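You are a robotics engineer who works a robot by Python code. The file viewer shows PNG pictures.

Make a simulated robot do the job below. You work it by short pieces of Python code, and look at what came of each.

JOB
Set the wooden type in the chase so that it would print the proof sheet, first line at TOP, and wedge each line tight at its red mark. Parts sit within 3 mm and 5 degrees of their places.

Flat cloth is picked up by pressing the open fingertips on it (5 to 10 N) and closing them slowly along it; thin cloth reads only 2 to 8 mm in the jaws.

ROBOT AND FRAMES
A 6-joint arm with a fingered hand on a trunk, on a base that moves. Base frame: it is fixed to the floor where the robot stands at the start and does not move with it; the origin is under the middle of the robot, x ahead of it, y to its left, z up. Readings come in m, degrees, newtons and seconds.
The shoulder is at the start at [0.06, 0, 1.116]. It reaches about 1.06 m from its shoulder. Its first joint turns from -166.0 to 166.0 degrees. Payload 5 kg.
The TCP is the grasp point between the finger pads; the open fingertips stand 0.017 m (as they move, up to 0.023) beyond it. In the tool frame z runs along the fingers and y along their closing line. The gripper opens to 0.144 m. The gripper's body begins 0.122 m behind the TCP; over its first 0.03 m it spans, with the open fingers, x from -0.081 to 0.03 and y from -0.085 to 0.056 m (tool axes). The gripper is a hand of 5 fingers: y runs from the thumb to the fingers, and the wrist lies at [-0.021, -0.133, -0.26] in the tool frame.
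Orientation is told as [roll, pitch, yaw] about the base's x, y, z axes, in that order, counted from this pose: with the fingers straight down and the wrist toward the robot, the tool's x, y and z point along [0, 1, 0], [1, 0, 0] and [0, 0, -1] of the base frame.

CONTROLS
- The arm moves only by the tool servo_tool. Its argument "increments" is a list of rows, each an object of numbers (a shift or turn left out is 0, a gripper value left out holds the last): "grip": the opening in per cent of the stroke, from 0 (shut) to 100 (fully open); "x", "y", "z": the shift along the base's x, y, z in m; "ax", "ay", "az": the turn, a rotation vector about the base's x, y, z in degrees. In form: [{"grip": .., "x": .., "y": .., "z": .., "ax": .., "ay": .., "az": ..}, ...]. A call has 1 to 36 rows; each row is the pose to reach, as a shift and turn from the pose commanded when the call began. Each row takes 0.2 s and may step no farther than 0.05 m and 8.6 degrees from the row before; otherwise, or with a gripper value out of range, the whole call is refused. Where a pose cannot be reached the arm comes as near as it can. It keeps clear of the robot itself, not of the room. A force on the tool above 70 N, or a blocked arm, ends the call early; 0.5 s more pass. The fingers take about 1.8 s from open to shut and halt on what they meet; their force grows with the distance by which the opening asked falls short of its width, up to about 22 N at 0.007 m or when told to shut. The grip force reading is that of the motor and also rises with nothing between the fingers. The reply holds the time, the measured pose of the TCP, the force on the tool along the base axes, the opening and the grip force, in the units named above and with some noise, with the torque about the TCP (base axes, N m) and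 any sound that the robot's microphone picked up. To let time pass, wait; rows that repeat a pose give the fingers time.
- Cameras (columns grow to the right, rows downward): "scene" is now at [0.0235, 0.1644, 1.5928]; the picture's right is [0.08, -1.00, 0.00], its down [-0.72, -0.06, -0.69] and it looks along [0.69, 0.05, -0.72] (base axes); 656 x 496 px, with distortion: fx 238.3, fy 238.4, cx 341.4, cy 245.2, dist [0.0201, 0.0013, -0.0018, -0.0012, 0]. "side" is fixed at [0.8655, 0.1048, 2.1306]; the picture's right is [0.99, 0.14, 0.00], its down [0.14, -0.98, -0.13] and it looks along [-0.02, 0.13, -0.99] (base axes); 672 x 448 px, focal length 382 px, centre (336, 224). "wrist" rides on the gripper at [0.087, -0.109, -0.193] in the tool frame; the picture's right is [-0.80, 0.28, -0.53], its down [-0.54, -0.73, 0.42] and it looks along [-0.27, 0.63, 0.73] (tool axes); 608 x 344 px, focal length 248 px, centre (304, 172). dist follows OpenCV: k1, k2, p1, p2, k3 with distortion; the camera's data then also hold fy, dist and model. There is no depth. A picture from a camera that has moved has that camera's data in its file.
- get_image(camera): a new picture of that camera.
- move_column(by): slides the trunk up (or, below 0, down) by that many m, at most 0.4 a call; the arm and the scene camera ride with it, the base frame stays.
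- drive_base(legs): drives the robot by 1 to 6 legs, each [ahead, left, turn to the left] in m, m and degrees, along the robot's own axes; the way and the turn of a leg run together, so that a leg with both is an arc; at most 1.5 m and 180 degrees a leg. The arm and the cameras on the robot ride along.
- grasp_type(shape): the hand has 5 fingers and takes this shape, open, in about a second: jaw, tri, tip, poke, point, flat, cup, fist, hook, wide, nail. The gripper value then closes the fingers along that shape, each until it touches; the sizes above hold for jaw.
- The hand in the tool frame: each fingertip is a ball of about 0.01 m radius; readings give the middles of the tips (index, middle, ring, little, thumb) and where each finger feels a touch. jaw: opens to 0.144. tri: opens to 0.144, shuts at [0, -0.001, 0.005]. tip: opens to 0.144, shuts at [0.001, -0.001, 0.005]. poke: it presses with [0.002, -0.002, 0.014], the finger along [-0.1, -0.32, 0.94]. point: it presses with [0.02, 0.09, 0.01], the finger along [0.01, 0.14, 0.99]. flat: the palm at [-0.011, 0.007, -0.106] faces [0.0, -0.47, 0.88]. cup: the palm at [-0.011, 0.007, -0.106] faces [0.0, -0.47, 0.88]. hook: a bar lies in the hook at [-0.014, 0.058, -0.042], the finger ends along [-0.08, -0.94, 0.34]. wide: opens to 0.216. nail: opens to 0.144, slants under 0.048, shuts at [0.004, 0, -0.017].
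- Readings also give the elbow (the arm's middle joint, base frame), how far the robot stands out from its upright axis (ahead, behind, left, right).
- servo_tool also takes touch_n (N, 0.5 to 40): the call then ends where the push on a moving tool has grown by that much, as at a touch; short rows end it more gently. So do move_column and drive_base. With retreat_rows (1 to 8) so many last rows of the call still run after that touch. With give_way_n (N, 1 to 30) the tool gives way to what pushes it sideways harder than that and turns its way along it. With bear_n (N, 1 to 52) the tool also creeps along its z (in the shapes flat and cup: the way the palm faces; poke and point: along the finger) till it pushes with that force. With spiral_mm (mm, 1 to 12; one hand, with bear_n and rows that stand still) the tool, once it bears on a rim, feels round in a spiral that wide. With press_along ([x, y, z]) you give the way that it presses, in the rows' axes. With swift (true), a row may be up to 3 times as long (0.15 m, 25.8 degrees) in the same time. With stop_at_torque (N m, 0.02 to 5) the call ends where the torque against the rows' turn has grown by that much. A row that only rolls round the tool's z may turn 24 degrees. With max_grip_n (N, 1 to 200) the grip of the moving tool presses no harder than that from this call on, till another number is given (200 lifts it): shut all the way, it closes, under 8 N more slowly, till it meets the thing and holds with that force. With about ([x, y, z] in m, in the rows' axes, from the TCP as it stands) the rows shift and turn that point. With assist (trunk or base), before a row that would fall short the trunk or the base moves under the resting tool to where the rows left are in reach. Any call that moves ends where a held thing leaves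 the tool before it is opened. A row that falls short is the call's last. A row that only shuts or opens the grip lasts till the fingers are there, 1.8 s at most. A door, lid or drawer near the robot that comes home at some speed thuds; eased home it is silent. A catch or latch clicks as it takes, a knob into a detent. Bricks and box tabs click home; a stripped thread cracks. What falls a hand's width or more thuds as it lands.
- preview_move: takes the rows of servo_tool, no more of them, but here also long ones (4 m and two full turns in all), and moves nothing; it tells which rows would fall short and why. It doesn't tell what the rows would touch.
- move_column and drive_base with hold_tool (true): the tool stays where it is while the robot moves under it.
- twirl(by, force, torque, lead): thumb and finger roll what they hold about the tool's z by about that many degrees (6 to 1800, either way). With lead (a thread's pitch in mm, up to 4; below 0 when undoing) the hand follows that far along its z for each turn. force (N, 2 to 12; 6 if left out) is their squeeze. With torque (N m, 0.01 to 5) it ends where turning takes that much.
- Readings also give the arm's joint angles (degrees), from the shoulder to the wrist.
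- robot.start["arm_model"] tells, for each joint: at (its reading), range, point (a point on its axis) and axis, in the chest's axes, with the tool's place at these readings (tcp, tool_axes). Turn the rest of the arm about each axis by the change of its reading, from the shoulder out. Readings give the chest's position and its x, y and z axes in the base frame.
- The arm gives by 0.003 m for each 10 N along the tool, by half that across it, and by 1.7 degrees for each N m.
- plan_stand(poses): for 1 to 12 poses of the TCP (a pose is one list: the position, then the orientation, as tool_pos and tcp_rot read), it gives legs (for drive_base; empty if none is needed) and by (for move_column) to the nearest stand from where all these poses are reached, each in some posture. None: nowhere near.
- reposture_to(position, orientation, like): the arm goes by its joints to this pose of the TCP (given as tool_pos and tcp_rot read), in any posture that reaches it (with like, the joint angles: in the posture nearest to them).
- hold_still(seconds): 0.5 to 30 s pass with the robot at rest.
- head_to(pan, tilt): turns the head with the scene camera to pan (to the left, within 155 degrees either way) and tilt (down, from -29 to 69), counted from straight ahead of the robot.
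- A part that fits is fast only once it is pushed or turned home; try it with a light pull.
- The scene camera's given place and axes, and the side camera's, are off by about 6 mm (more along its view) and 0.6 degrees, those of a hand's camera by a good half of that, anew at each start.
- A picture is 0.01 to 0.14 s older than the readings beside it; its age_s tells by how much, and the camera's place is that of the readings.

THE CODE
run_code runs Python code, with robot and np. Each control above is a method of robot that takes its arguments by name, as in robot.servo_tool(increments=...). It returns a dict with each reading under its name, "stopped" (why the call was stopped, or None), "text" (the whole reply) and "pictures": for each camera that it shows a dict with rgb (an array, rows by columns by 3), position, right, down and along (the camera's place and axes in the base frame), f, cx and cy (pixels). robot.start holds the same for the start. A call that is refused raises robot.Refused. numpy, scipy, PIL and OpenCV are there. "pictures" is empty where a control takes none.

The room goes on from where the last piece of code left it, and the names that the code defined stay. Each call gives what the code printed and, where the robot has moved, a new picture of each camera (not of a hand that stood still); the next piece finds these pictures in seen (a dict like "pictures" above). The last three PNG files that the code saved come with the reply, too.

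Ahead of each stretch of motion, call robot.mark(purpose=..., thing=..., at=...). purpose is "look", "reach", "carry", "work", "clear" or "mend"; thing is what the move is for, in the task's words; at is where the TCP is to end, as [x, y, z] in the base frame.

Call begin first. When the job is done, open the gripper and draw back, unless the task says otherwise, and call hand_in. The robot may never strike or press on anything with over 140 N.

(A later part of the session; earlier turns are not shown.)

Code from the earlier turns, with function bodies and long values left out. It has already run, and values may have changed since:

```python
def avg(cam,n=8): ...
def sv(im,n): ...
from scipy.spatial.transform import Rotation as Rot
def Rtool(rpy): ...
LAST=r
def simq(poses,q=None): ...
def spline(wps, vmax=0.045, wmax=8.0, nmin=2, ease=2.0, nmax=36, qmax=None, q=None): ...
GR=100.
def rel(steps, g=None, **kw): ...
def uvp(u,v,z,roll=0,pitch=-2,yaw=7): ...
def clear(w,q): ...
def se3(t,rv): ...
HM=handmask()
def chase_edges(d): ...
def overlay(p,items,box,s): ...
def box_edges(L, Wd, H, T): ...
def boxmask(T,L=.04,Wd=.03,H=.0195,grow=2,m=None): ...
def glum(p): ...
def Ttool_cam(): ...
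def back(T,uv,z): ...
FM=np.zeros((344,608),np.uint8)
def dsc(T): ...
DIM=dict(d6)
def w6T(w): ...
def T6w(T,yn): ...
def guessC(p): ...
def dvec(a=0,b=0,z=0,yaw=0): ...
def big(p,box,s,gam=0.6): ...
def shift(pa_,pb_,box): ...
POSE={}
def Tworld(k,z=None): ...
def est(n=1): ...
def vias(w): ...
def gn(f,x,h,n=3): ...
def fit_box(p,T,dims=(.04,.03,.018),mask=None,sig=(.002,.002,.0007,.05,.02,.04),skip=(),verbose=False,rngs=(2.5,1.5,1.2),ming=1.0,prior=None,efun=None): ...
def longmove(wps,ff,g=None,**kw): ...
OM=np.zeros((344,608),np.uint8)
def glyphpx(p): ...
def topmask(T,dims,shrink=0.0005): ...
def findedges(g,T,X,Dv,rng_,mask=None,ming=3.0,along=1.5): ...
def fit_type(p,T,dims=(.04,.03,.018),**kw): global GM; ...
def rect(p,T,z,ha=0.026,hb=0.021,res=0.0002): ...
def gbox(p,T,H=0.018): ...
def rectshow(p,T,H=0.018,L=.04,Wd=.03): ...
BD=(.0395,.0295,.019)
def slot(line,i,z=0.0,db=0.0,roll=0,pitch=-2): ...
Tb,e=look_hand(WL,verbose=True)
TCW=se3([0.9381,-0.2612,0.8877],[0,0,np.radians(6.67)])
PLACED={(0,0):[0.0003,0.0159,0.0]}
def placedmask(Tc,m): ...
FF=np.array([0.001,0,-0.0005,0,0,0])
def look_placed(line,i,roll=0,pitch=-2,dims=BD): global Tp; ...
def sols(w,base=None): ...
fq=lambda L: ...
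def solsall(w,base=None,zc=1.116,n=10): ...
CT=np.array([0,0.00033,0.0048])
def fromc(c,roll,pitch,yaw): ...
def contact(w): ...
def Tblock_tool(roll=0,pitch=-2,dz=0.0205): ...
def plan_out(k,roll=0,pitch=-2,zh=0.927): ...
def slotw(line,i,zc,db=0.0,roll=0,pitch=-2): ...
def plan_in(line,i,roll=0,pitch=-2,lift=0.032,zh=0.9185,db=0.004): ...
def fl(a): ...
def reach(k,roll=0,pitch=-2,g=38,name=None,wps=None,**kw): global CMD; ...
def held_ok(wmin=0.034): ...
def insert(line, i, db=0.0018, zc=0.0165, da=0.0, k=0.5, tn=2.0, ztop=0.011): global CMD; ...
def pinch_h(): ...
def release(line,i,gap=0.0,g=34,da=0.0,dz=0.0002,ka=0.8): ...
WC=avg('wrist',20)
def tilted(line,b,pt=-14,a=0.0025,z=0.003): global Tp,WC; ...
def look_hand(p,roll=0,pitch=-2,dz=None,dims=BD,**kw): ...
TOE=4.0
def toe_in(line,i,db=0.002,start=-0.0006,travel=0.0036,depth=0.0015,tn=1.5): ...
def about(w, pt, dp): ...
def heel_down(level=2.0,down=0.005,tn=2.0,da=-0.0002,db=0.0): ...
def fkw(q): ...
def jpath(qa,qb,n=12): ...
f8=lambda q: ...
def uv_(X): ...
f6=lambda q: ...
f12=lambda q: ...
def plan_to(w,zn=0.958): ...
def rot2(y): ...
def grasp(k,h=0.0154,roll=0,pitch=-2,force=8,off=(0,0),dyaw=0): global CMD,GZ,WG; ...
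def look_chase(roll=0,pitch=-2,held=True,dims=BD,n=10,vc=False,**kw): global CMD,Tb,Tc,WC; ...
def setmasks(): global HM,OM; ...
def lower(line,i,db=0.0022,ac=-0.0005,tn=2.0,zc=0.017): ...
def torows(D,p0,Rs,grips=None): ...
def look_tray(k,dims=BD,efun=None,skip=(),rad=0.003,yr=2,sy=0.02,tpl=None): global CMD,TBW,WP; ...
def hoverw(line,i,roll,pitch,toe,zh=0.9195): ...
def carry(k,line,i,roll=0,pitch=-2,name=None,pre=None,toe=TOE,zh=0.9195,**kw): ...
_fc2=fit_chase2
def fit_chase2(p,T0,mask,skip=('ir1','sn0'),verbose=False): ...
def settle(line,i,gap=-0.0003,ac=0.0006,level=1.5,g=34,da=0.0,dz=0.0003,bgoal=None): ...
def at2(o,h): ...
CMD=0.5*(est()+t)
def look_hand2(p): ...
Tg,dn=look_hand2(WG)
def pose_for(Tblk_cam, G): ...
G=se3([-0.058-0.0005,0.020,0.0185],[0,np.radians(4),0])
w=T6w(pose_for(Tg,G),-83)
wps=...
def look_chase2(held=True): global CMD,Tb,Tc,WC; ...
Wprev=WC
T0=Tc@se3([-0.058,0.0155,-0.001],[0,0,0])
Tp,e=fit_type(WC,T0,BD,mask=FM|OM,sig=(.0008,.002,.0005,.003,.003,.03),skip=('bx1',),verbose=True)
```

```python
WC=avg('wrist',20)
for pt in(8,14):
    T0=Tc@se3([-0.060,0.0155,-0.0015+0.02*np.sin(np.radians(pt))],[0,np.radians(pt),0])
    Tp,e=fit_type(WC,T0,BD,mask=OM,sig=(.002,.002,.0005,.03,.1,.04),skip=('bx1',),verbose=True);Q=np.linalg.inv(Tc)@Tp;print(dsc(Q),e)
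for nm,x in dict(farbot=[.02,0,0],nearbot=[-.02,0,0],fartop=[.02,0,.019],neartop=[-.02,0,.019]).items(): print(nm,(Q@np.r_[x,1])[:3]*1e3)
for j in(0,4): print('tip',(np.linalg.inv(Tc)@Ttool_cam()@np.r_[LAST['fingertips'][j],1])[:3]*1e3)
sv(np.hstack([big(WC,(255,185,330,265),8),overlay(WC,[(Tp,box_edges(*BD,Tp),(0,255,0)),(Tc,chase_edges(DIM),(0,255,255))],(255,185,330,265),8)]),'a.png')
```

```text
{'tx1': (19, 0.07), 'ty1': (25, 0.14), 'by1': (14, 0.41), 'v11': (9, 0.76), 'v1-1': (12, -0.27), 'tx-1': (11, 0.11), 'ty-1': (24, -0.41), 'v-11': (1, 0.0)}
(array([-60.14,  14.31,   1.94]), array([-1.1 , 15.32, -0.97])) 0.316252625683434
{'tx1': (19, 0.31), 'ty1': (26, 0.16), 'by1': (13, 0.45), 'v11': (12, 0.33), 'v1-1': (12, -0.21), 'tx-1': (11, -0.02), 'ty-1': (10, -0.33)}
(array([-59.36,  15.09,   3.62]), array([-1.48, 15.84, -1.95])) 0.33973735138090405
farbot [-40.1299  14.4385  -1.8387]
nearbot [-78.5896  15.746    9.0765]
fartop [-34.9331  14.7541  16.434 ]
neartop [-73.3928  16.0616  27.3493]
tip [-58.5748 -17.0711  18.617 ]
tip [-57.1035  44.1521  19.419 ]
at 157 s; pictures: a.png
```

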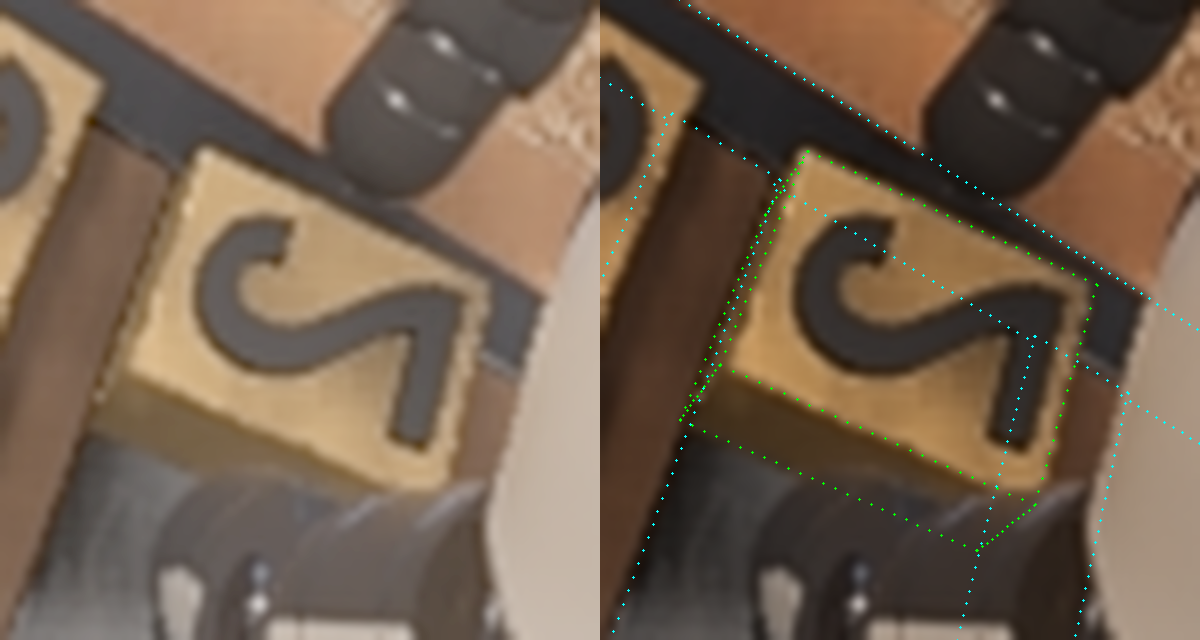

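```python
tip=(np.linalg.inv(Tc)@Ttool_cam()@np.r_[LAST['fingertips'][0],1])[:3];ed=(Q@np.r_[-.02,0,.019,1])[:3];ed[1]=0.016
path=[(tip[0]-ed[0]-0.006,tip[1]-ed[1],0.003),(-0.008,-0.022,0.011),(-0.008,-0.005,0.012),(-0.0055,0,0.0105),(-0.005,0,0.008),(-0.0045,0,0.0065),(-0.004,0,0.005),(-0.0035,0,0.0035),(-0.003,0,0.002),(-0.003,0,0.002)]
steps=[dvec(ed[0]+a-tip[0],ed[1]+b_-tip[1],ed[2]+z-tip[2]) for a,b_,z in path]
robot.mark(purpose='mend',thing='type 2',at=fl(CMD+steps[-1]))
rr=rel(steps,touch_n=8)
look_chase2(False)
T0=Tc@se3([-0.058,0.0155,-0.001],[0,0,0])
Tp,e=fit_type(WC,T0,BD,mask=OM,sig=(.0008,.002,.0005,.003,.003,.03),skip=('bx1',),verbose=True);print(dsc(np.linalg.inv(Tc)@Tp),e)
sv(np.hstack([big(WC,(235,165,335,265),6),overlay(WC,[(Tp,box_edges(*BD,Tp),(0,255,0)),(Tc,chase_edges(DIM),(0,255,255))],(235,165,335,265),6)]),'a.png')
```

```text
t 160.8 stop None | cam-pose [ 0.8568 -0.2246  0.9218] [ -4.17  -1.7  -85.69] | err [-1.9 -1.  -0.7] | F [-5.0, -1.1, 1.8] w 0.0413 ff 0.0 q [27.6, 48.9, 0.0, 66.1, -62.7, 68.5, 66.3]
   ['touch: [[0.0039, 0.0311, 0.016], -, -, -, -]', "joints allow a turn about the tool's z of: [30.0, -50.0]"]
{'or': (12, 0.09), 'sn0': (37, 0.35), 'sr0': (3, -0.02), 'sf1': (19, -1.09), 'sn1': (15, 0.27), 'in': (12, -0.06), 'on': (11, 0.04)}
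chase res 0.40 vs known [ 1.51  0.3  -0.15] [-0.16  0.15  0.11]
{'tx1': (2, -0.3), 'ty1': (26, 0.24), 'by1': (26, 0.06), 'v11': (8, 0.25), 'v1-1': (10, -0.03), 'tx-1': (5, 0.21), 'ty-1': (20, -0.68), 'v-11': (12, -0.73)}
(array([-57.42,  13.88,  -0.41]), array([-0.02,  0.1 ,  2.13])) 0.32430781364125266
at 161 s; pictures: scene, wrist, side, a.png
```

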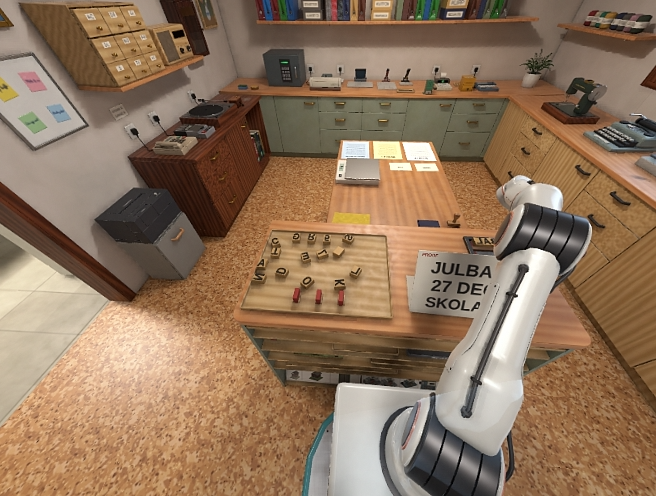

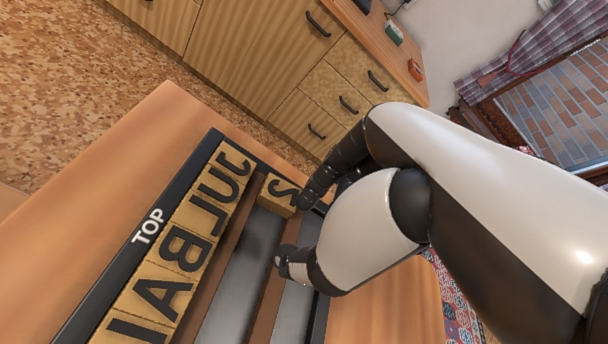

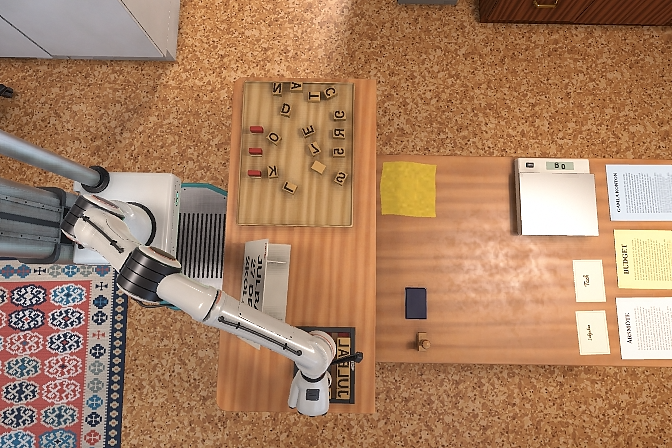

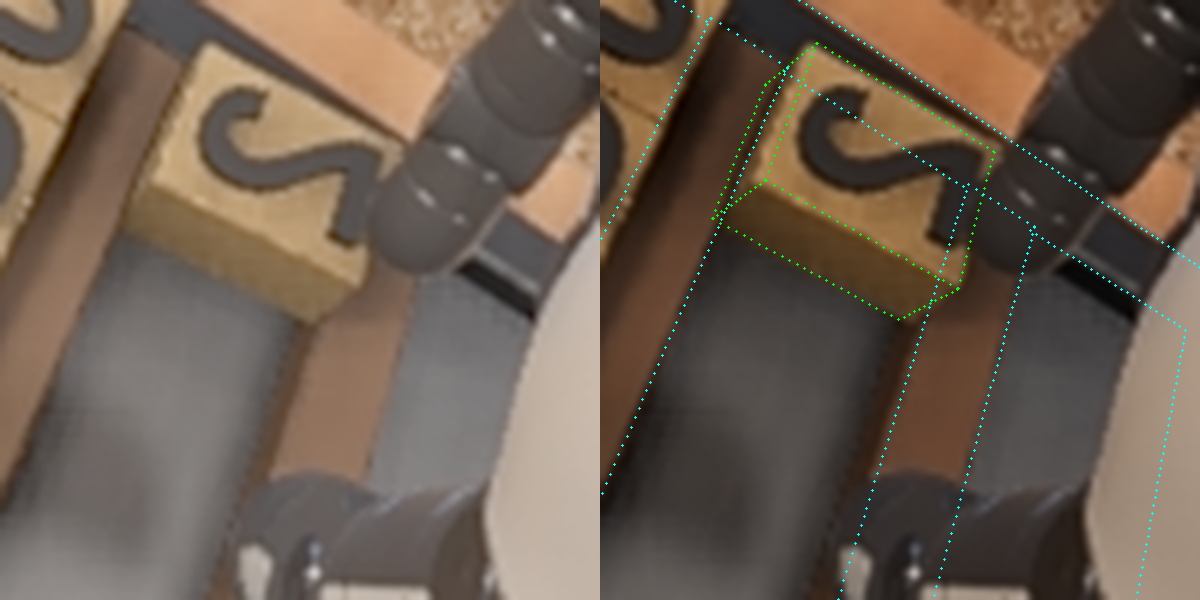

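```python
import inspect
names=['reach','plan_out','plan_to','uvp','fromc','sols','clear','longmove','look_tray','grasp','held_ok','look_hand','carry','look_chase','look_chase2','lower','settle','look_placed','rel','run','dvec','spline','pinch_h','shift','tilted','fit_type','overlay','big','crop','sv','avg','adj','patch','orthoUV','rot2','slotw','target','est']
print(CMD,GR,BD,DIM,CT,TOE,PLACED)
p=avg('wrist',12); sv(big(p,(0,0,608,344),2,0.8),'a.png')
```

```text
[  0.8571  -0.2242   0.9223  -4.1422  -1.703  -85.6962] 27.0 (0.0395, 0.0295, 0.019) {'cw': np.float64(0.04155560041474394), 'sw': np.float64(0.016444399585256064), 'Ln': np.float64(0.19340578717618614), 'fw': np.float64(0.015797706084564652), 'hf': np.float64(0.006394417738599387), 'hs': 0.008} [0.     0.0003 0.0048] 4.0 {(0, 0): [0.0003, 0.0151, 0.0], (0, 1): [np.float64(0.00023), 0.0451, np.float64(0.015009831567151233)], (0, 2): [0.0004, 0.0751, 0.0], (0, 3): [np.float64(0.00031), 0.1051, np.float64(0.0012217304763960308)], (0, 4): [np.float64(0.00033), 0.1351, np.float64(-0.006457718232379019)], (0, 5): [np.float64(0.00053), np.float64(0.16499), np.float64(0.020943951023931952)], (1, 0): [-0.058, 0.0155, 0]}
at 161 s; pictures: a.png
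```

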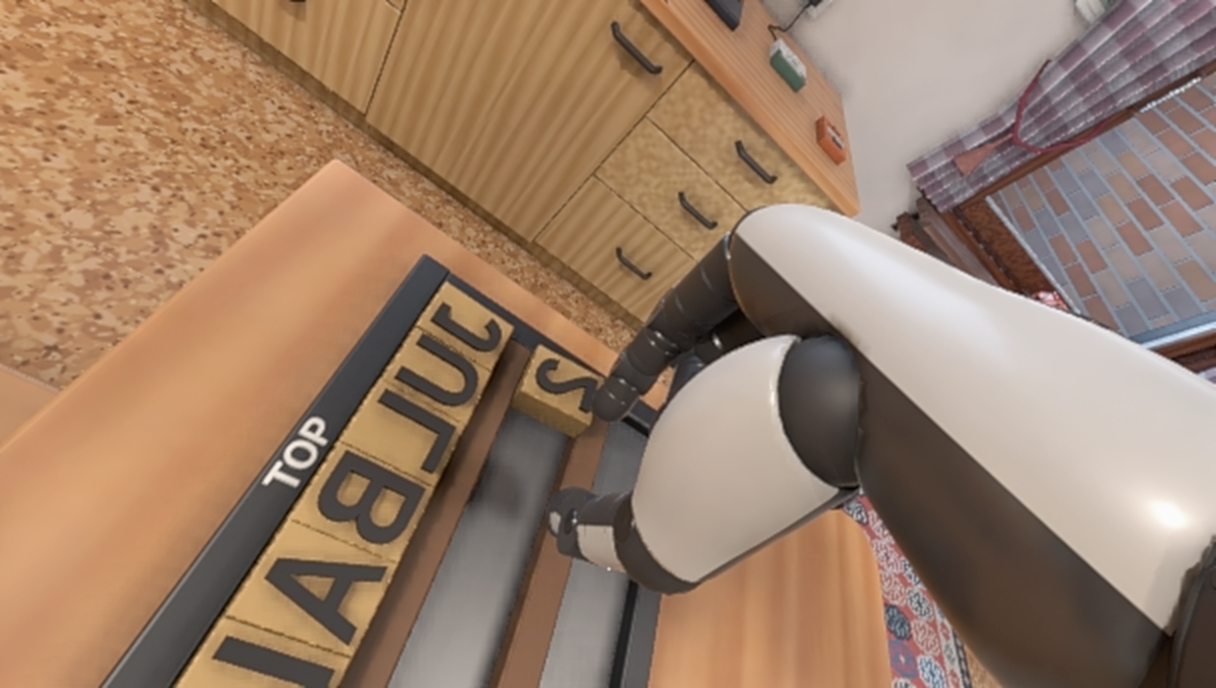

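```python
look_chase2(False)
WC=avg('wrist',24)
for pt,a,z in((0,0.0005,-0.001),(4,0.0,0.0005),(8,-0.001,0.002)):
    T0=Tc@se3([a-0.058,0.0152,z],[0,np.radians(pt),0])
    Tp,e=fit_type(WC,T0,BD,mask=OM,sig=(.002,.002,.002,.02,.1,.04),verbose=False);Q=np.linalg.inv(Tc)@Tp;print(dsc(Q),e)
    print({nm:np.round((Q@np.r_[x,1])[:3]*1e3,1) for nm,x in dict(farbot=[.02,0,0],nearbot=[-.02,0,0],fartop=[.02,0,.019],neartop=[-.02,0,.019]).items()})
for j in(0,4): print('tip',(np.linalg.inv(Tc)@Ttool_cam()@np.r_[LAST['fingertips'][j],1])[:3]*1e3)
T1=Tc@se3([0.0005-0.058,0.0152,-0.001],[0,0,0]);T2=Tc@se3([0.0003,0.0151,-0.001],[0,0,0])
bx=(235,150,325,235)
sv(np.hstack([big(WC,bx,9),overlay(WC,[(T1,box_edges(*BD,T1),(0,255,0)),(T2,box_edges(*BD,T2),(0,255,0)),(Tc,chase_edges(DIM),(0,255,255))],bx,9)]),'a.png')
```

```text
{'or': (12, 0.09), 'sn0': (37, 0.35), 'sr0': (3, -0.01), 'sf1': (18, -1.08), 'sn1': (15, 0.27), 'in': (12, -0.07), 'on': (11, 0.04)}
chase res 0.40 vs known [ 1.5   0.31 -0.15] [-0.16  0.15  0.1 ]
(array([-58.96,  15.87,   3.47]), array([-1.8 , 13.35, -2.66])) 0.19946524416616196
{'farbot': array([-39.5,  15. ,  -1.1]), 'nearbot': array([-78.4,  16.8,   8.1]), 'fartop': array([-35.1,  15.4,  17.3]), 'neartop': array([-74. ,  17.2,  26.6])}
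(array([-58.91,  16.02,   3.66]), array([-1.76, 13.44, -2.7 ])) 0.21031945362669796
{'farbot': array([-39.5,  15.1,  -1. ]), 'nearbot': array([-78.3,  16.9,   8.3]), 'fartop': array([-35. ,  15.5,  17.5]), 'neartop': array([-73.9,  17.3,  26.8])}
(array([-58.91,  16.11,   3.71]), array([-1.66, 13.54, -2.7 ])) 0.20521862953546102
{'farbot': array([-39.5,  15.2,  -1. ]), 'nearbot': array([-78.3,  17. ,   8.4]), 'fartop': array([-35. ,  15.5,  17.5]), 'neartop': array([-73.9,  17.4,  26.9])}
tip [-79.3849  14.8045  31.2499]
tip [-77.0989  76.8449  29.7174]
at 161 s; pictures: a.png
```

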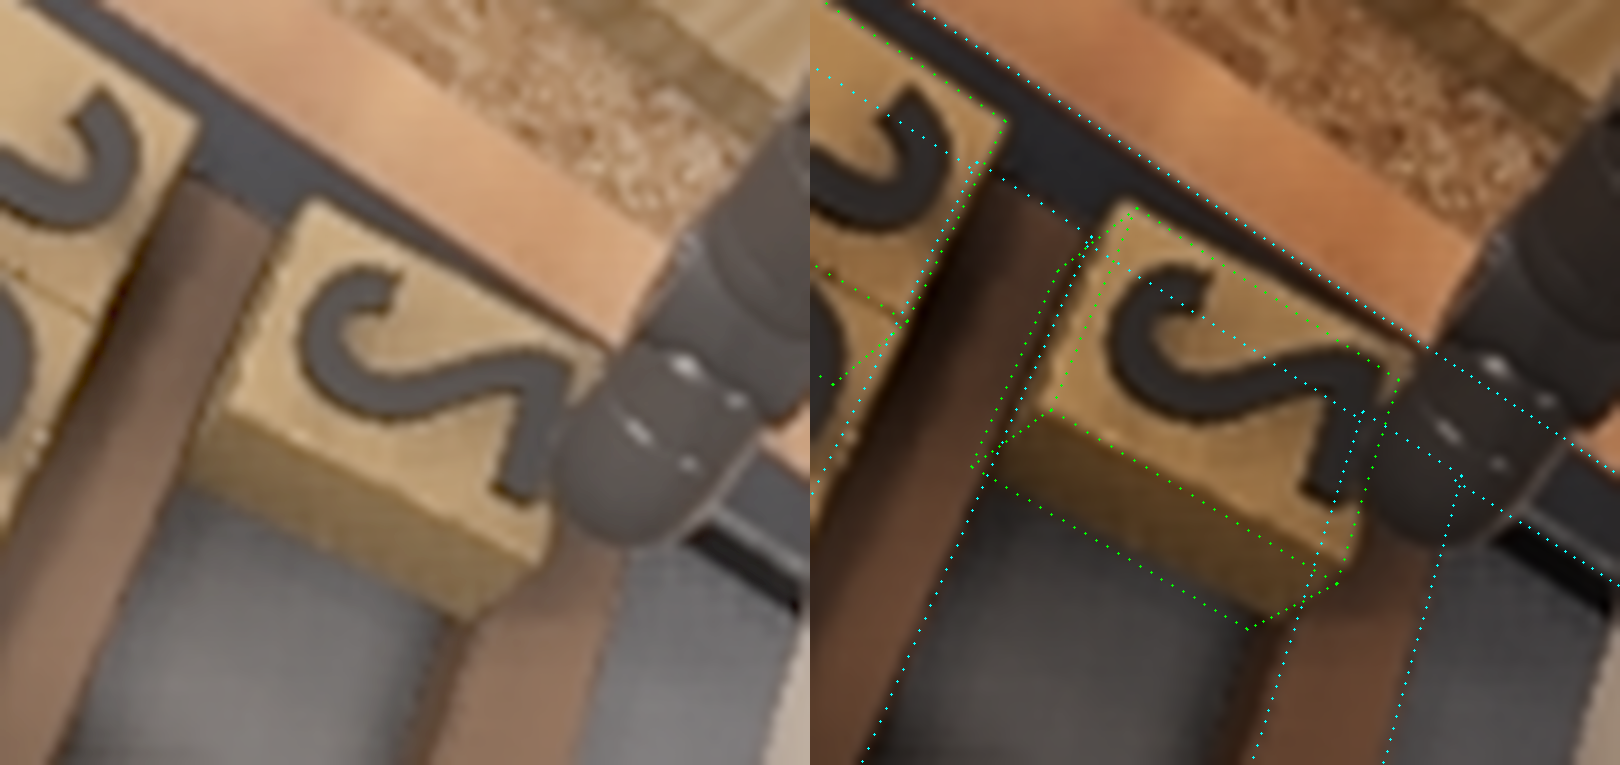

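```python
def tipc(j=0): return (np.linalg.inv(Tc)@Ttool_cam()@np.r_[LAST['fingertips'][j],1])[:3]*1e3
t0=tipc();print(t0)
path=[(-80,14,35),(-76.5,13.5,37),(-75.2,13.5,35),(-74.6,13.5,33.5),(-74,13.5,32),(-73.5,13.5,30.5),(-73,13.5,29),(-72.8,13.5,27.8),(-72.8,13.5,26.6)]
steps=[dvec(*((np.array(p_)-t0)/1e3)) for p_ in path]
robot.mark(purpose='mend',thing='type 2',at=fl((CMD+steps[-1])[:3]))
rr=rel(steps,None,touch_n=13)
def fit2(line,b,pt=8,a=-0.001,z=0.002,bx=(235,150,325,235),lc=True):
    global WC,Tp
    if lc: look_chase2(False)
    WC=avg('wrist',20)
    for pt_,a_,z_ in((0,0.0005,-0.001),(pt,a,z)):
        T0=Tc@se3([a_-0.058*line,b,z_],[0,np.radians(pt_),0])
        Tp,e=fit_type(WC,T0,BD,mask=OM,sig=(.002,.002,.002,.02,.1,.04),verbose=False);Q=np.linalg.inv(Tc)@Tp;print(dsc(Q),e)
    print({nm:np.round((Q@np.r_[x,1])[:3]*1e3,1) for nm,x in dict(farbot=[.02,0,0],nearbot=[-.02,0,0],fartop=[.02,0,.019],neartop=[-.02,0,.019]).items()})
    print('tip',tipc(0),tipc(4))
    T1=Tc@se3([0.0005-0.058*line,b,-0.001],[0,0,0])
    sv(np.hstack([big(WC,bx,9),overlay(WC,[(T1,box_edges(*BD,T1),(0,255,0)),(Tc,chase_edges(DIM),(0,255,255))],bx,9)]),'a.png')
fit2(1,0.0152)
```

```text
[-79.3849  14.8045  31.2499]
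t 163.2 stop None | cam-pose [ 0.8641 -0.2256  0.9171] [ -3.99  -1.88 -85.89] | err [ 0.3 -0.8 -0.5] | F [-7.5, 0.6, 2.0] w 0.0385 ff 0.0 q [27.5, 50.7, 0.0, 63.9, -62.7, 69.2, 66.1]
   ['touch: [[0.0041, 0.0317, 0.0142], -, -, -, -]', "joints allow a turn about the tool's z of: [30.0, -50.0]"]
{'or': (11, -0.07), 'if': (6, -0.05), 'sn0': (17, 0.0)}
chase res 0.33 vs known [ 2.83  0.98 -0.42] [-0.18  0.27  0.09]
(array([-55.78,  13.64,   0.13]), array([-1.28, -3.87,  5.17])) 0.25227701854360746
(array([-55.69,  14.92,   1.91]), array([-0.56, -2.23,  5.04])) 0.32496578700843914
{'farbot': array([-35.8,  16.7,   2.7]), 'nearbot': array([-75.6,  13.2,   1.1]), 'fartop': array([-36.5,  16.8,  21.7]), 'neartop': array([-76.4,  13.3,  20.1])}
tip [-74.0947  13.0596  25.0941] [-71.6611  74.1312  24.8627]
at 163 s; pictures: scene, wrist, side, a.png
```

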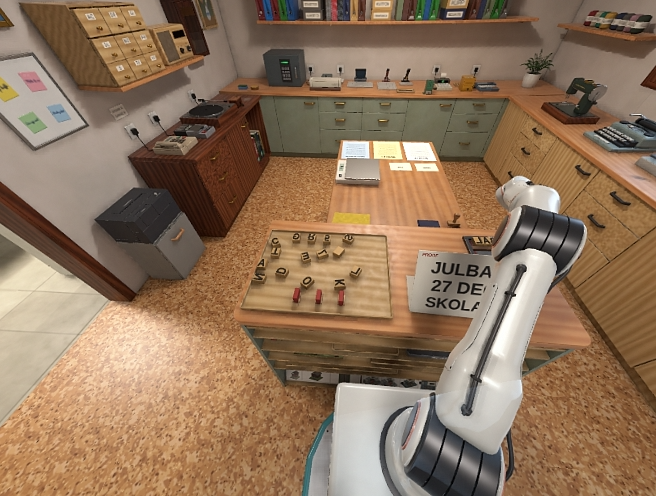

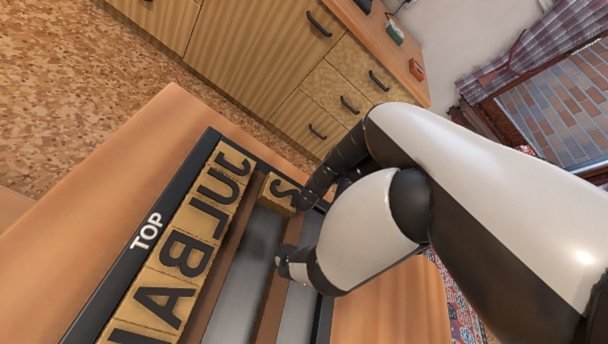

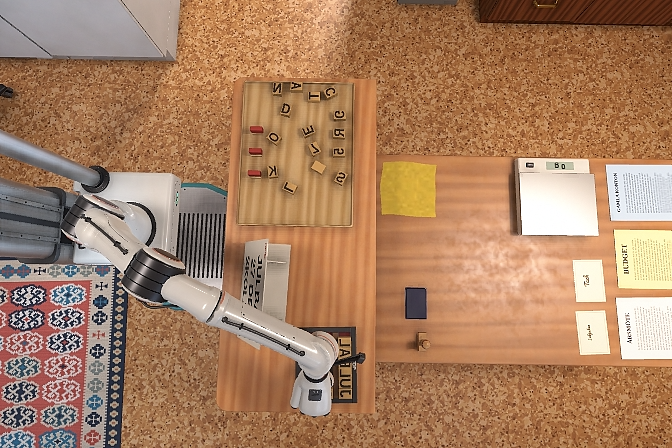

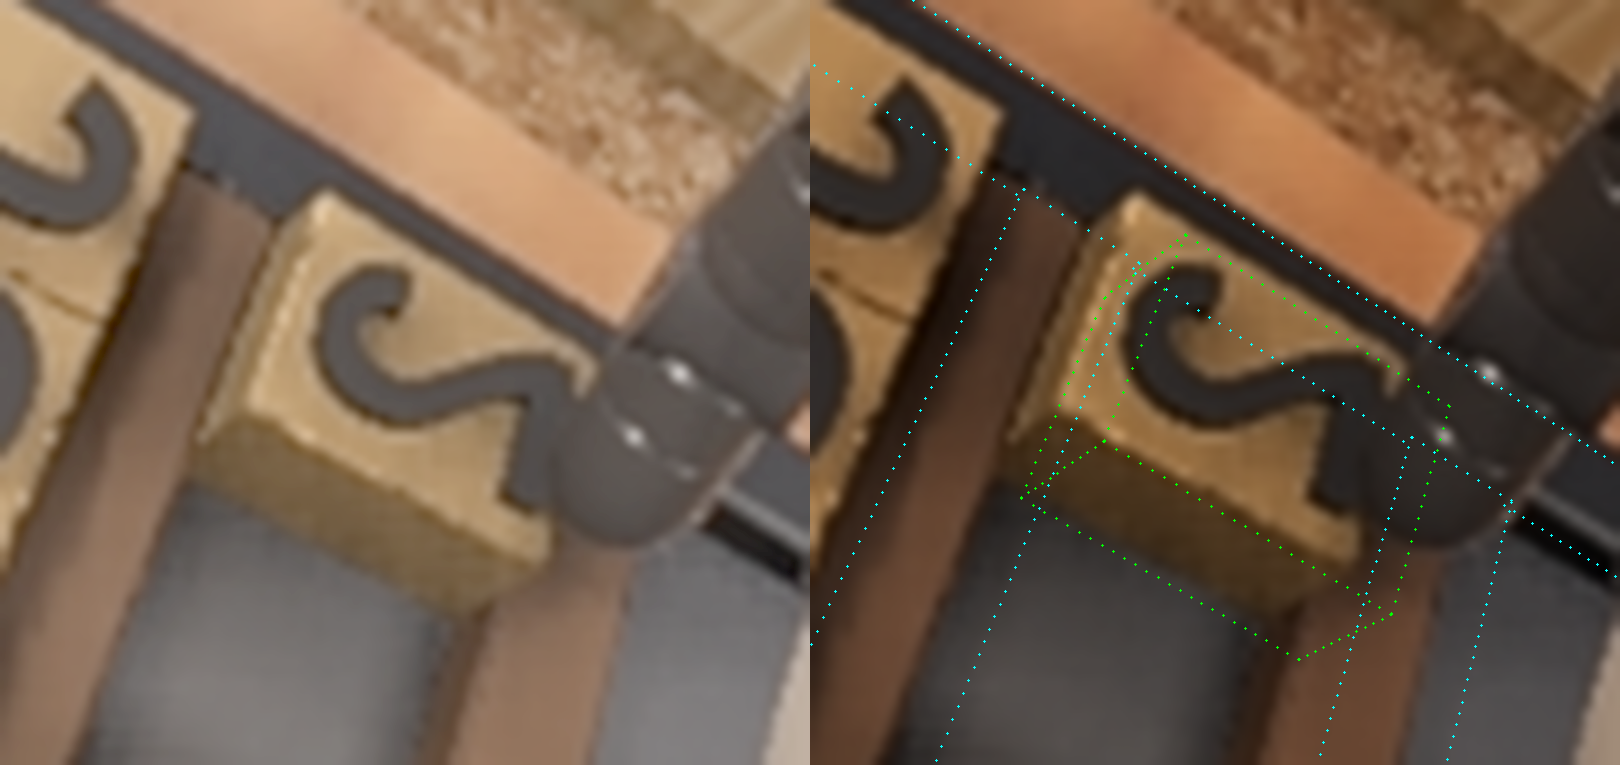

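```python
WC=avg('wrist',20);CMD=est()
Tcam=w6T(CMD)@np.linalg.inv(Ttool_cam())
best=[]
for da in (0.004,0.006,0.008):
  for db in (-0.002,0,0.002):
    for dy in (0,1,2):
        TC_=TCW@se3([da,db,0],[0,0,np.radians(dy)])
        for it in range(3):
            T0=np.linalg.inv(Tcam)@TC_
            m=placedmask(T0,boxmask(Tg,H=.022,m=HM))
            T_,e,x=_fc2(WC,T0,m,('ol','of'),False)
            Tw=Tcam@T_;yy=Rot.from_matrix(Tw[:3,:3]).as_euler('xyz')[2]
            TC_=se3([Tw[0,3],Tw[1,3],0.8877],[0,0,yy])
        best.append((e,TC_,T_));print(da,db,dy,round(e,2),*dsc(np.linalg.inv(TCW)@TC_))
e,TC_,Tc=min(best,key=lambda t:t[0])
T0=np.linalg.inv(Tcam)@TC_;_fc2(WC,T0,placedmask(T0,boxmask(Tg,H=.022,m=HM)),('ol','of'),True)
it=[(Tc@se3([a,b_,-0.001],[0,0,y]),None,(0,255,0)) for (l,i),(a,b_,y) in PLACED.items()]
it=[(T,box_edges(*BD,T),c) for T,_,c in it]
sv(overlay(WC,it+[(Tc,chase_edges(DIM),(0,255,255))],(40,110,350,344),5),'a.png')
```

```text
0.004 -0.002 0 0.33 [8.72 1.53 0.  ] [0.   0.   0.67]
0.004 -0.002 1 0.13 [4.23 1.52 0.  ] [0.  0.  1.1]
0.004 -0.002 2 0.12 [4.86 1.7  0.  ] [0.   0.   1.58]
0.004 0 0 0.3 [9.06 1.68 0.  ] [0.   0.   0.74]
0.004 0 1 0.31 [ 3.64 -0.02  0.  ] [0.   0.   0.88]
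0.004 0 2 0.12 [4.84 1.7  0.  ] [0.   0.   1.57]
0.004 0.002 0 0.31 [8.97 1.7  0.  ] [0.   0.   0.69]
0.004 0.002 1 0.14 [3.97 1.17 0.  ] [0.   0.   0.96]
0.004 0.002 2 0.11 [4.83 1.71 0.  ] [0.   0.   1.56]
0.006 -0.002 0 0.27 [9.37 1.79 0.  ] [0.   0.   0.85]
0.006 -0.002 1 0.48 [10.24  1.88  0.  ] [0.   0.   1.67]
0.006 -0.002 2 0.37 [10.67  1.86  0.  ] [0.   0.   1.98]
0.006 0 0 0.25 [9.22 1.77 0.  ] [0.   0.   0.78]
0.006 0 1 0.46 [10.19  2.11  0.  ] [0.  0.  1.4]
0.006 0 2 0.39 [10.57  1.85  0.  ] [0.   0.   1.91]
0.006 0.002 0 0.26 [9.59 1.99 0.  ] [0.   0.   0.94]
0.006 0.002 1 0.36 [10.17  2.17  0.  ] [0.   0.   1.31]
0.006 0.002 2 0.47 [10.19  1.7   0.  ] [0.   0.   1.73]
0.008 -0.002 0 0.25 [9.85 2.05 0.  ] [0.   0.   1.07]
0.008 -0.002 1 0.4 [10.25  2.18  0.  ] [0.   0.   1.38]
0.008 -0.002 2 0.29 [10.87  1.92  0.  ] [0.   0.   2.15]
0.008 0 0 0.25 [9.82 2.04 0.  ] [0.   0.   1.05]
0.008 0 1 0.2 [10.38  2.33  0.  ] [0.   0.   1.32]
0.008 0 2 0.21 [11.01  2.04  0.  ] [0.   0.   2.27]
0.008 0.002 0 0.25 [9.84 2.05 0.  ] [0.   0.   1.06]
0.008 0.002 1 0.21 [10.4   2.34  0.  ] [0.   0.   1.34]
0.008 0.002 2 0.26 [10.94  1.96  0.  ] [0.  0.  2.2]
{'or': (12, 0.01), 'sn0': (17, 0.01), 'sr0': (2, -0.08)}
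at 163 s; pictures: a.png
```

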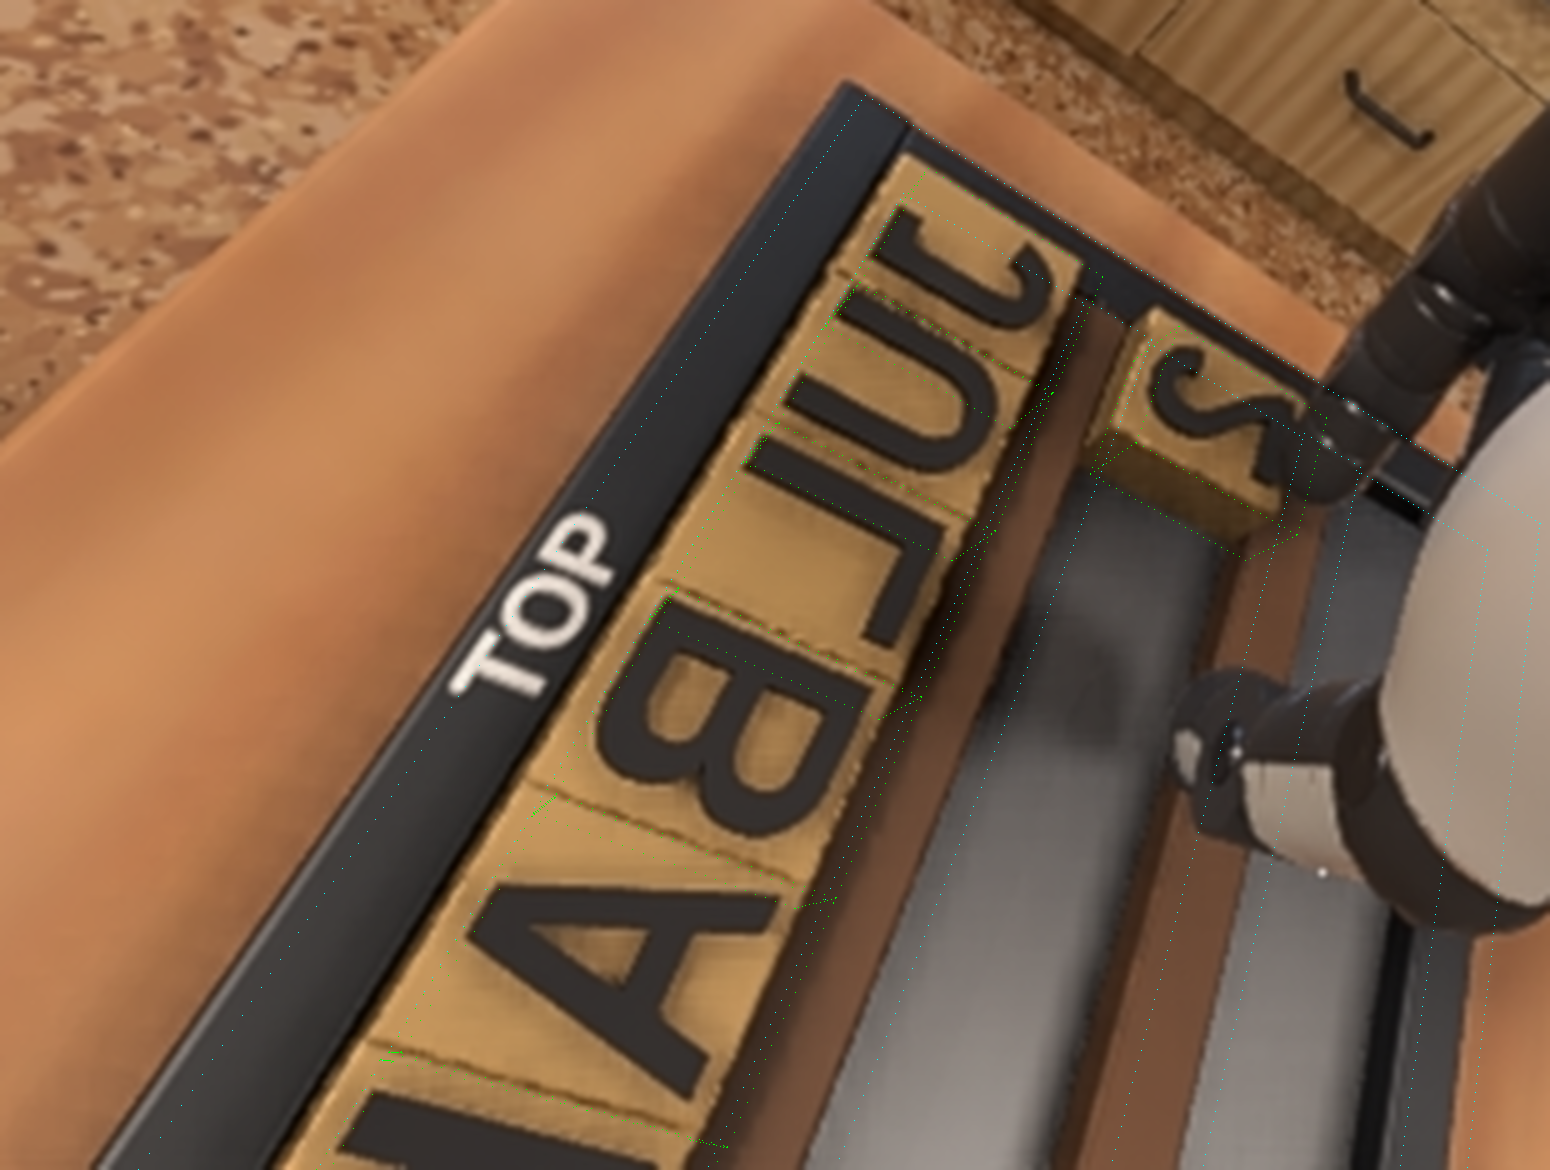

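```python
res=[]
for st in ((0.0104,0.0023,1.3),(0.0104,0.002,0.5),(0.011,0.002,2.0)):
    TC_=TCW@se3([st[0],st[1],0],[0,0,np.radians(st[2])])
    for it in range(8):
        T0=np.linalg.inv(Tcam)@TC_
        m=placedmask(T0,boxmask(Tg,H=.022,m=HM))
        T_,e,x=_fc2(WC,T0,m,('ol','of'),it==7)
        Tw=Tcam@T_;yy=Rot.from_matrix(Tw[:3,:3]).as_euler('xyz')[2]
        TC_=se3([Tw[0,3],Tw[1,3],0.8877],[0,0,yy])
    print(round(e,2),*dsc(np.linalg.inv(TCW)@TC_));res.append((e,TC_,T_))
e,TC_,Tc=res[0]
it=[(Tc@se3([a,b_,-0.001],[0,0,y]),None,(0,255,0)) for (l,i),(a,b_,y) in PLACED.items()]
it=[(T,box_edges(*BD,T),c) for T,_,c in it]
sv(overlay(WC,it+[(Tc,chase_edges(DIM),(0,255,255))],(70,110,350,344),6),'a.png')
```

```text
{'or': (14, -0.16), 'sn0': (36, 0.14), 'sr0': (2, 0.03), 'sf1': (14, -1.03), 'sn1': (15, 0.29), 'in': (11, -0.06), 'on': (10, 0.04)}
0.28 [10.91  1.97  0.  ] [0.   0.   2.17]
{'or': (13, -0.15), 'sn0': (36, 0.11), 'sr0': (2, -0.0), 'sf1': (16, -0.99), 'sn1': (15, 0.36), 'in': (11, -0.06), 'on': (10, -0.02)}
0.41 [10.55  1.91  0.  ] [0.   0.   1.88]
{'or': (14, -0.06), 'sn0': (36, 0.03), 'sr0': (2, 0.1), 'sf1': (10, -0.99), 'sn1': (15, 0.24), 'in': (11, -0.08), 'on': (10, 0.06)}
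0.18 [11.17  2.2   0.  ] [0.   0.   2.36]
at 163 s; pictures: a.png
```

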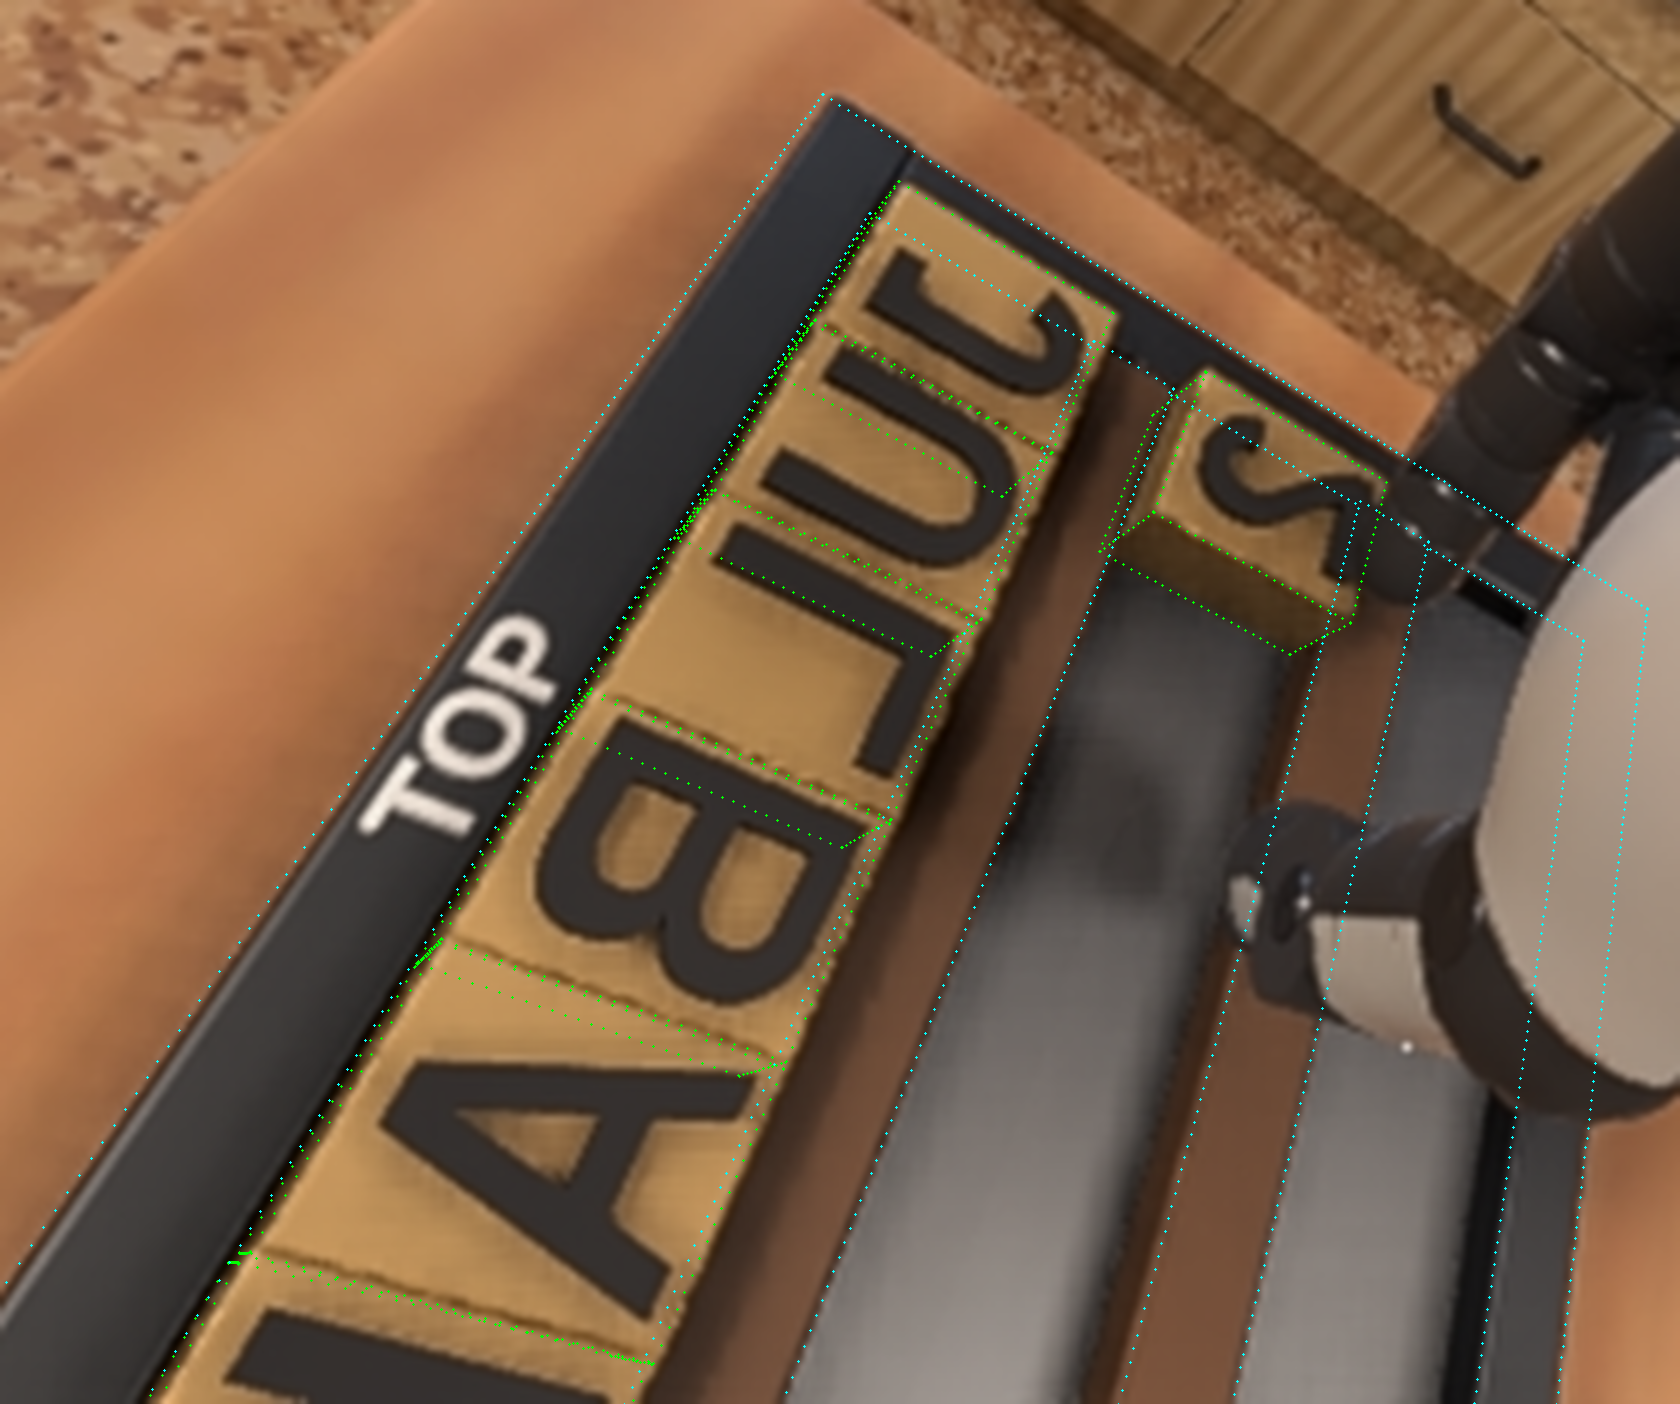

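```python
TCW_OLD=TCW.copy()
TCW=TCW_OLD@se3([0.0106,0.0019,0],[0,0,np.radians(2.1)])
def cyaw(): return float(np.degrees(np.arctan2(TCW[1,0],TCW[0,0])))
def dvec(a=0,b=0,z=0,yaw=0):
    th=np.radians(cyaw());return np.array([a*np.cos(th)-b*np.sin(th),a*np.sin(th)+b*np.cos(th),z,0,0,yaw])
def slotw(line,i,zc,db=0.0,roll=0,pitch=-2):
    p=TCW[:3,3]+dvec(-0.058*line,0.0157+0.03*i+db,0)[:3];return fromc(np.r_[p[:2],zc],roll,pitch,cyaw())
print(TCW,cyaw(),FF)
PLACED[1,0]=[-0.0578,0.0152,0]
k='7';print(POSE[k])
w=fromc(np.r_[POSE[k][:2],0.927],0,-2,POSE[k][2])
for r_ in (-10,0,10):
    w_=fromc(np.r_[POSE[k][:2],0.927],r_,-2,POSE[k][2]);print(r_,[np.round(q) for q in sols(w_)])
    w_=hoverw(1,1,r_,-2,TOE);print('   chase',[(np.round(q),clear(w_,q)) for q in sols(w_)])
near=w+np.r_[0.012,-0.045,0.031,0,0,-1]
wps=[CMD+dvec(-0.005,0,0.004),CMD+dvec(-0.007,0.004,0.03),uvp(0.87,-0.12,0.968,-2,-2,-78),uvp(0.85,0.13,0.975,0,-2,-66),near,w]
W=[np.array(w_,float)+FF*min(1,i/(len(wps)-2)) for i,w_ in enumerate(wps)]
D=spline([CMD]+W,0.045,8.0,2,2.0,qmax=14)
Q,E=simq([(w_[:3],Rtool(w_[3:])) for w_ in D]);print(len(D),E.max(),min(clear(w_,q) for w_,q in zip(D,Q)))
print(np.round((D[:5]-CMD)*[1e3,1e3,1e3,1,1,1],1));print(np.round(Q[::3]))
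```

```text
[[ 0.9883 -0.1525  0.      0.9484]
 [ 0.1525  0.9883  0.     -0.2581]
 [ 0.      0.      1.      0.8877]
 [ 0.      0.      0.      1.    ]] 8.77 [ 0.001   0.     -0.0005  0.      0.      0.    ]
[  0.7406   0.5081 -56.1493]
-10 [array([-39.,  48.,  67., -68., 103.,  76.])]
   chase [(array([ 40.,  45.,  71.,  20.,  40., -77.]), (np.float64(0.055203976276355336), 'cam'))]
0 [array([-40.,  40.,  81., -66.,  88.,  93.])]
   chase [(array([ 43.,  52.,  60.,  19.,  55., -79.]), (np.float64(0.07450729975362816), 'cam'))]
10 [array([-41.,  34.,  92., -67.,  76., 110.])]
   chase [(array([ 46.,  60.,  46.,  17.,  71., -79.]), (np.float64(0.1020789324458358), 'cam'))]
20 1.776063311717093e-05 (np.float64(0.08600883655859204), 'fing')
[[ -5.8  -0.6   8.4   0.    0.    0. ]
 [ -6.2  12.8  35.    0.1  -0.    0.3]
 [ -0.1  56.1  41.9   0.5  -0.    1.8]
 [  5.7  99.9  45.3   0.9  -0.1   3.4]
 [ 10.6 143.9  47.6   1.3  -0.1   5.1]]
[[ 28.  49.  66. -63.  69.  66.]
 [ 19.  41.  74. -64.  71.  70.]
 [  8.  37.  81. -65.  73.  76.]
 [ -4.  31.  89. -65.  73.  83.]
 [-16.  29.  92. -66.  77.  88.]
 [-29.  31.  89. -66.  83.  90.]
 [-39.  39.  81. -66.  88.  93.]]
at 163 s; pictures: none, as the robot has not moved
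```

```python
wps[0]=CMD+dvec(-0.006,0,0.004)
reach('7',0,wps=wps)
look_tray('7')
```

```text
rows 20 ikerr 0.0000 clear 0.086 fing qend [-40.  40.  80. -66.  88.  93.] min|q6| 69.0
t 168.3 stop None | cam-pose [0.7421 0.5102 0.9313] [  0.33  -1.95 -55.53] | err [0.8 1.7 0. ] | F [-0.3, -1.2, -0.5] w 0.0542 ff 0.1 q [-39.4, 39.7, 0.0, 81.0, -65.4, 86.9, 93.4]
   ["joints allow a turn about the tool's z of: [70.0, -70.0]"]
   real-wanted [ 2.2  1.9 -0.5  0.3  0.   0.6]
   by glyph [  0.7405   0.5099 -55.7901] 0.12 0.77
7 seen at [  0.7411   0.5092 -55.8216] change [0.5 1.1 0.3] res 0.23
at 168 s; pictures: scene, wrist, side, a.png
```

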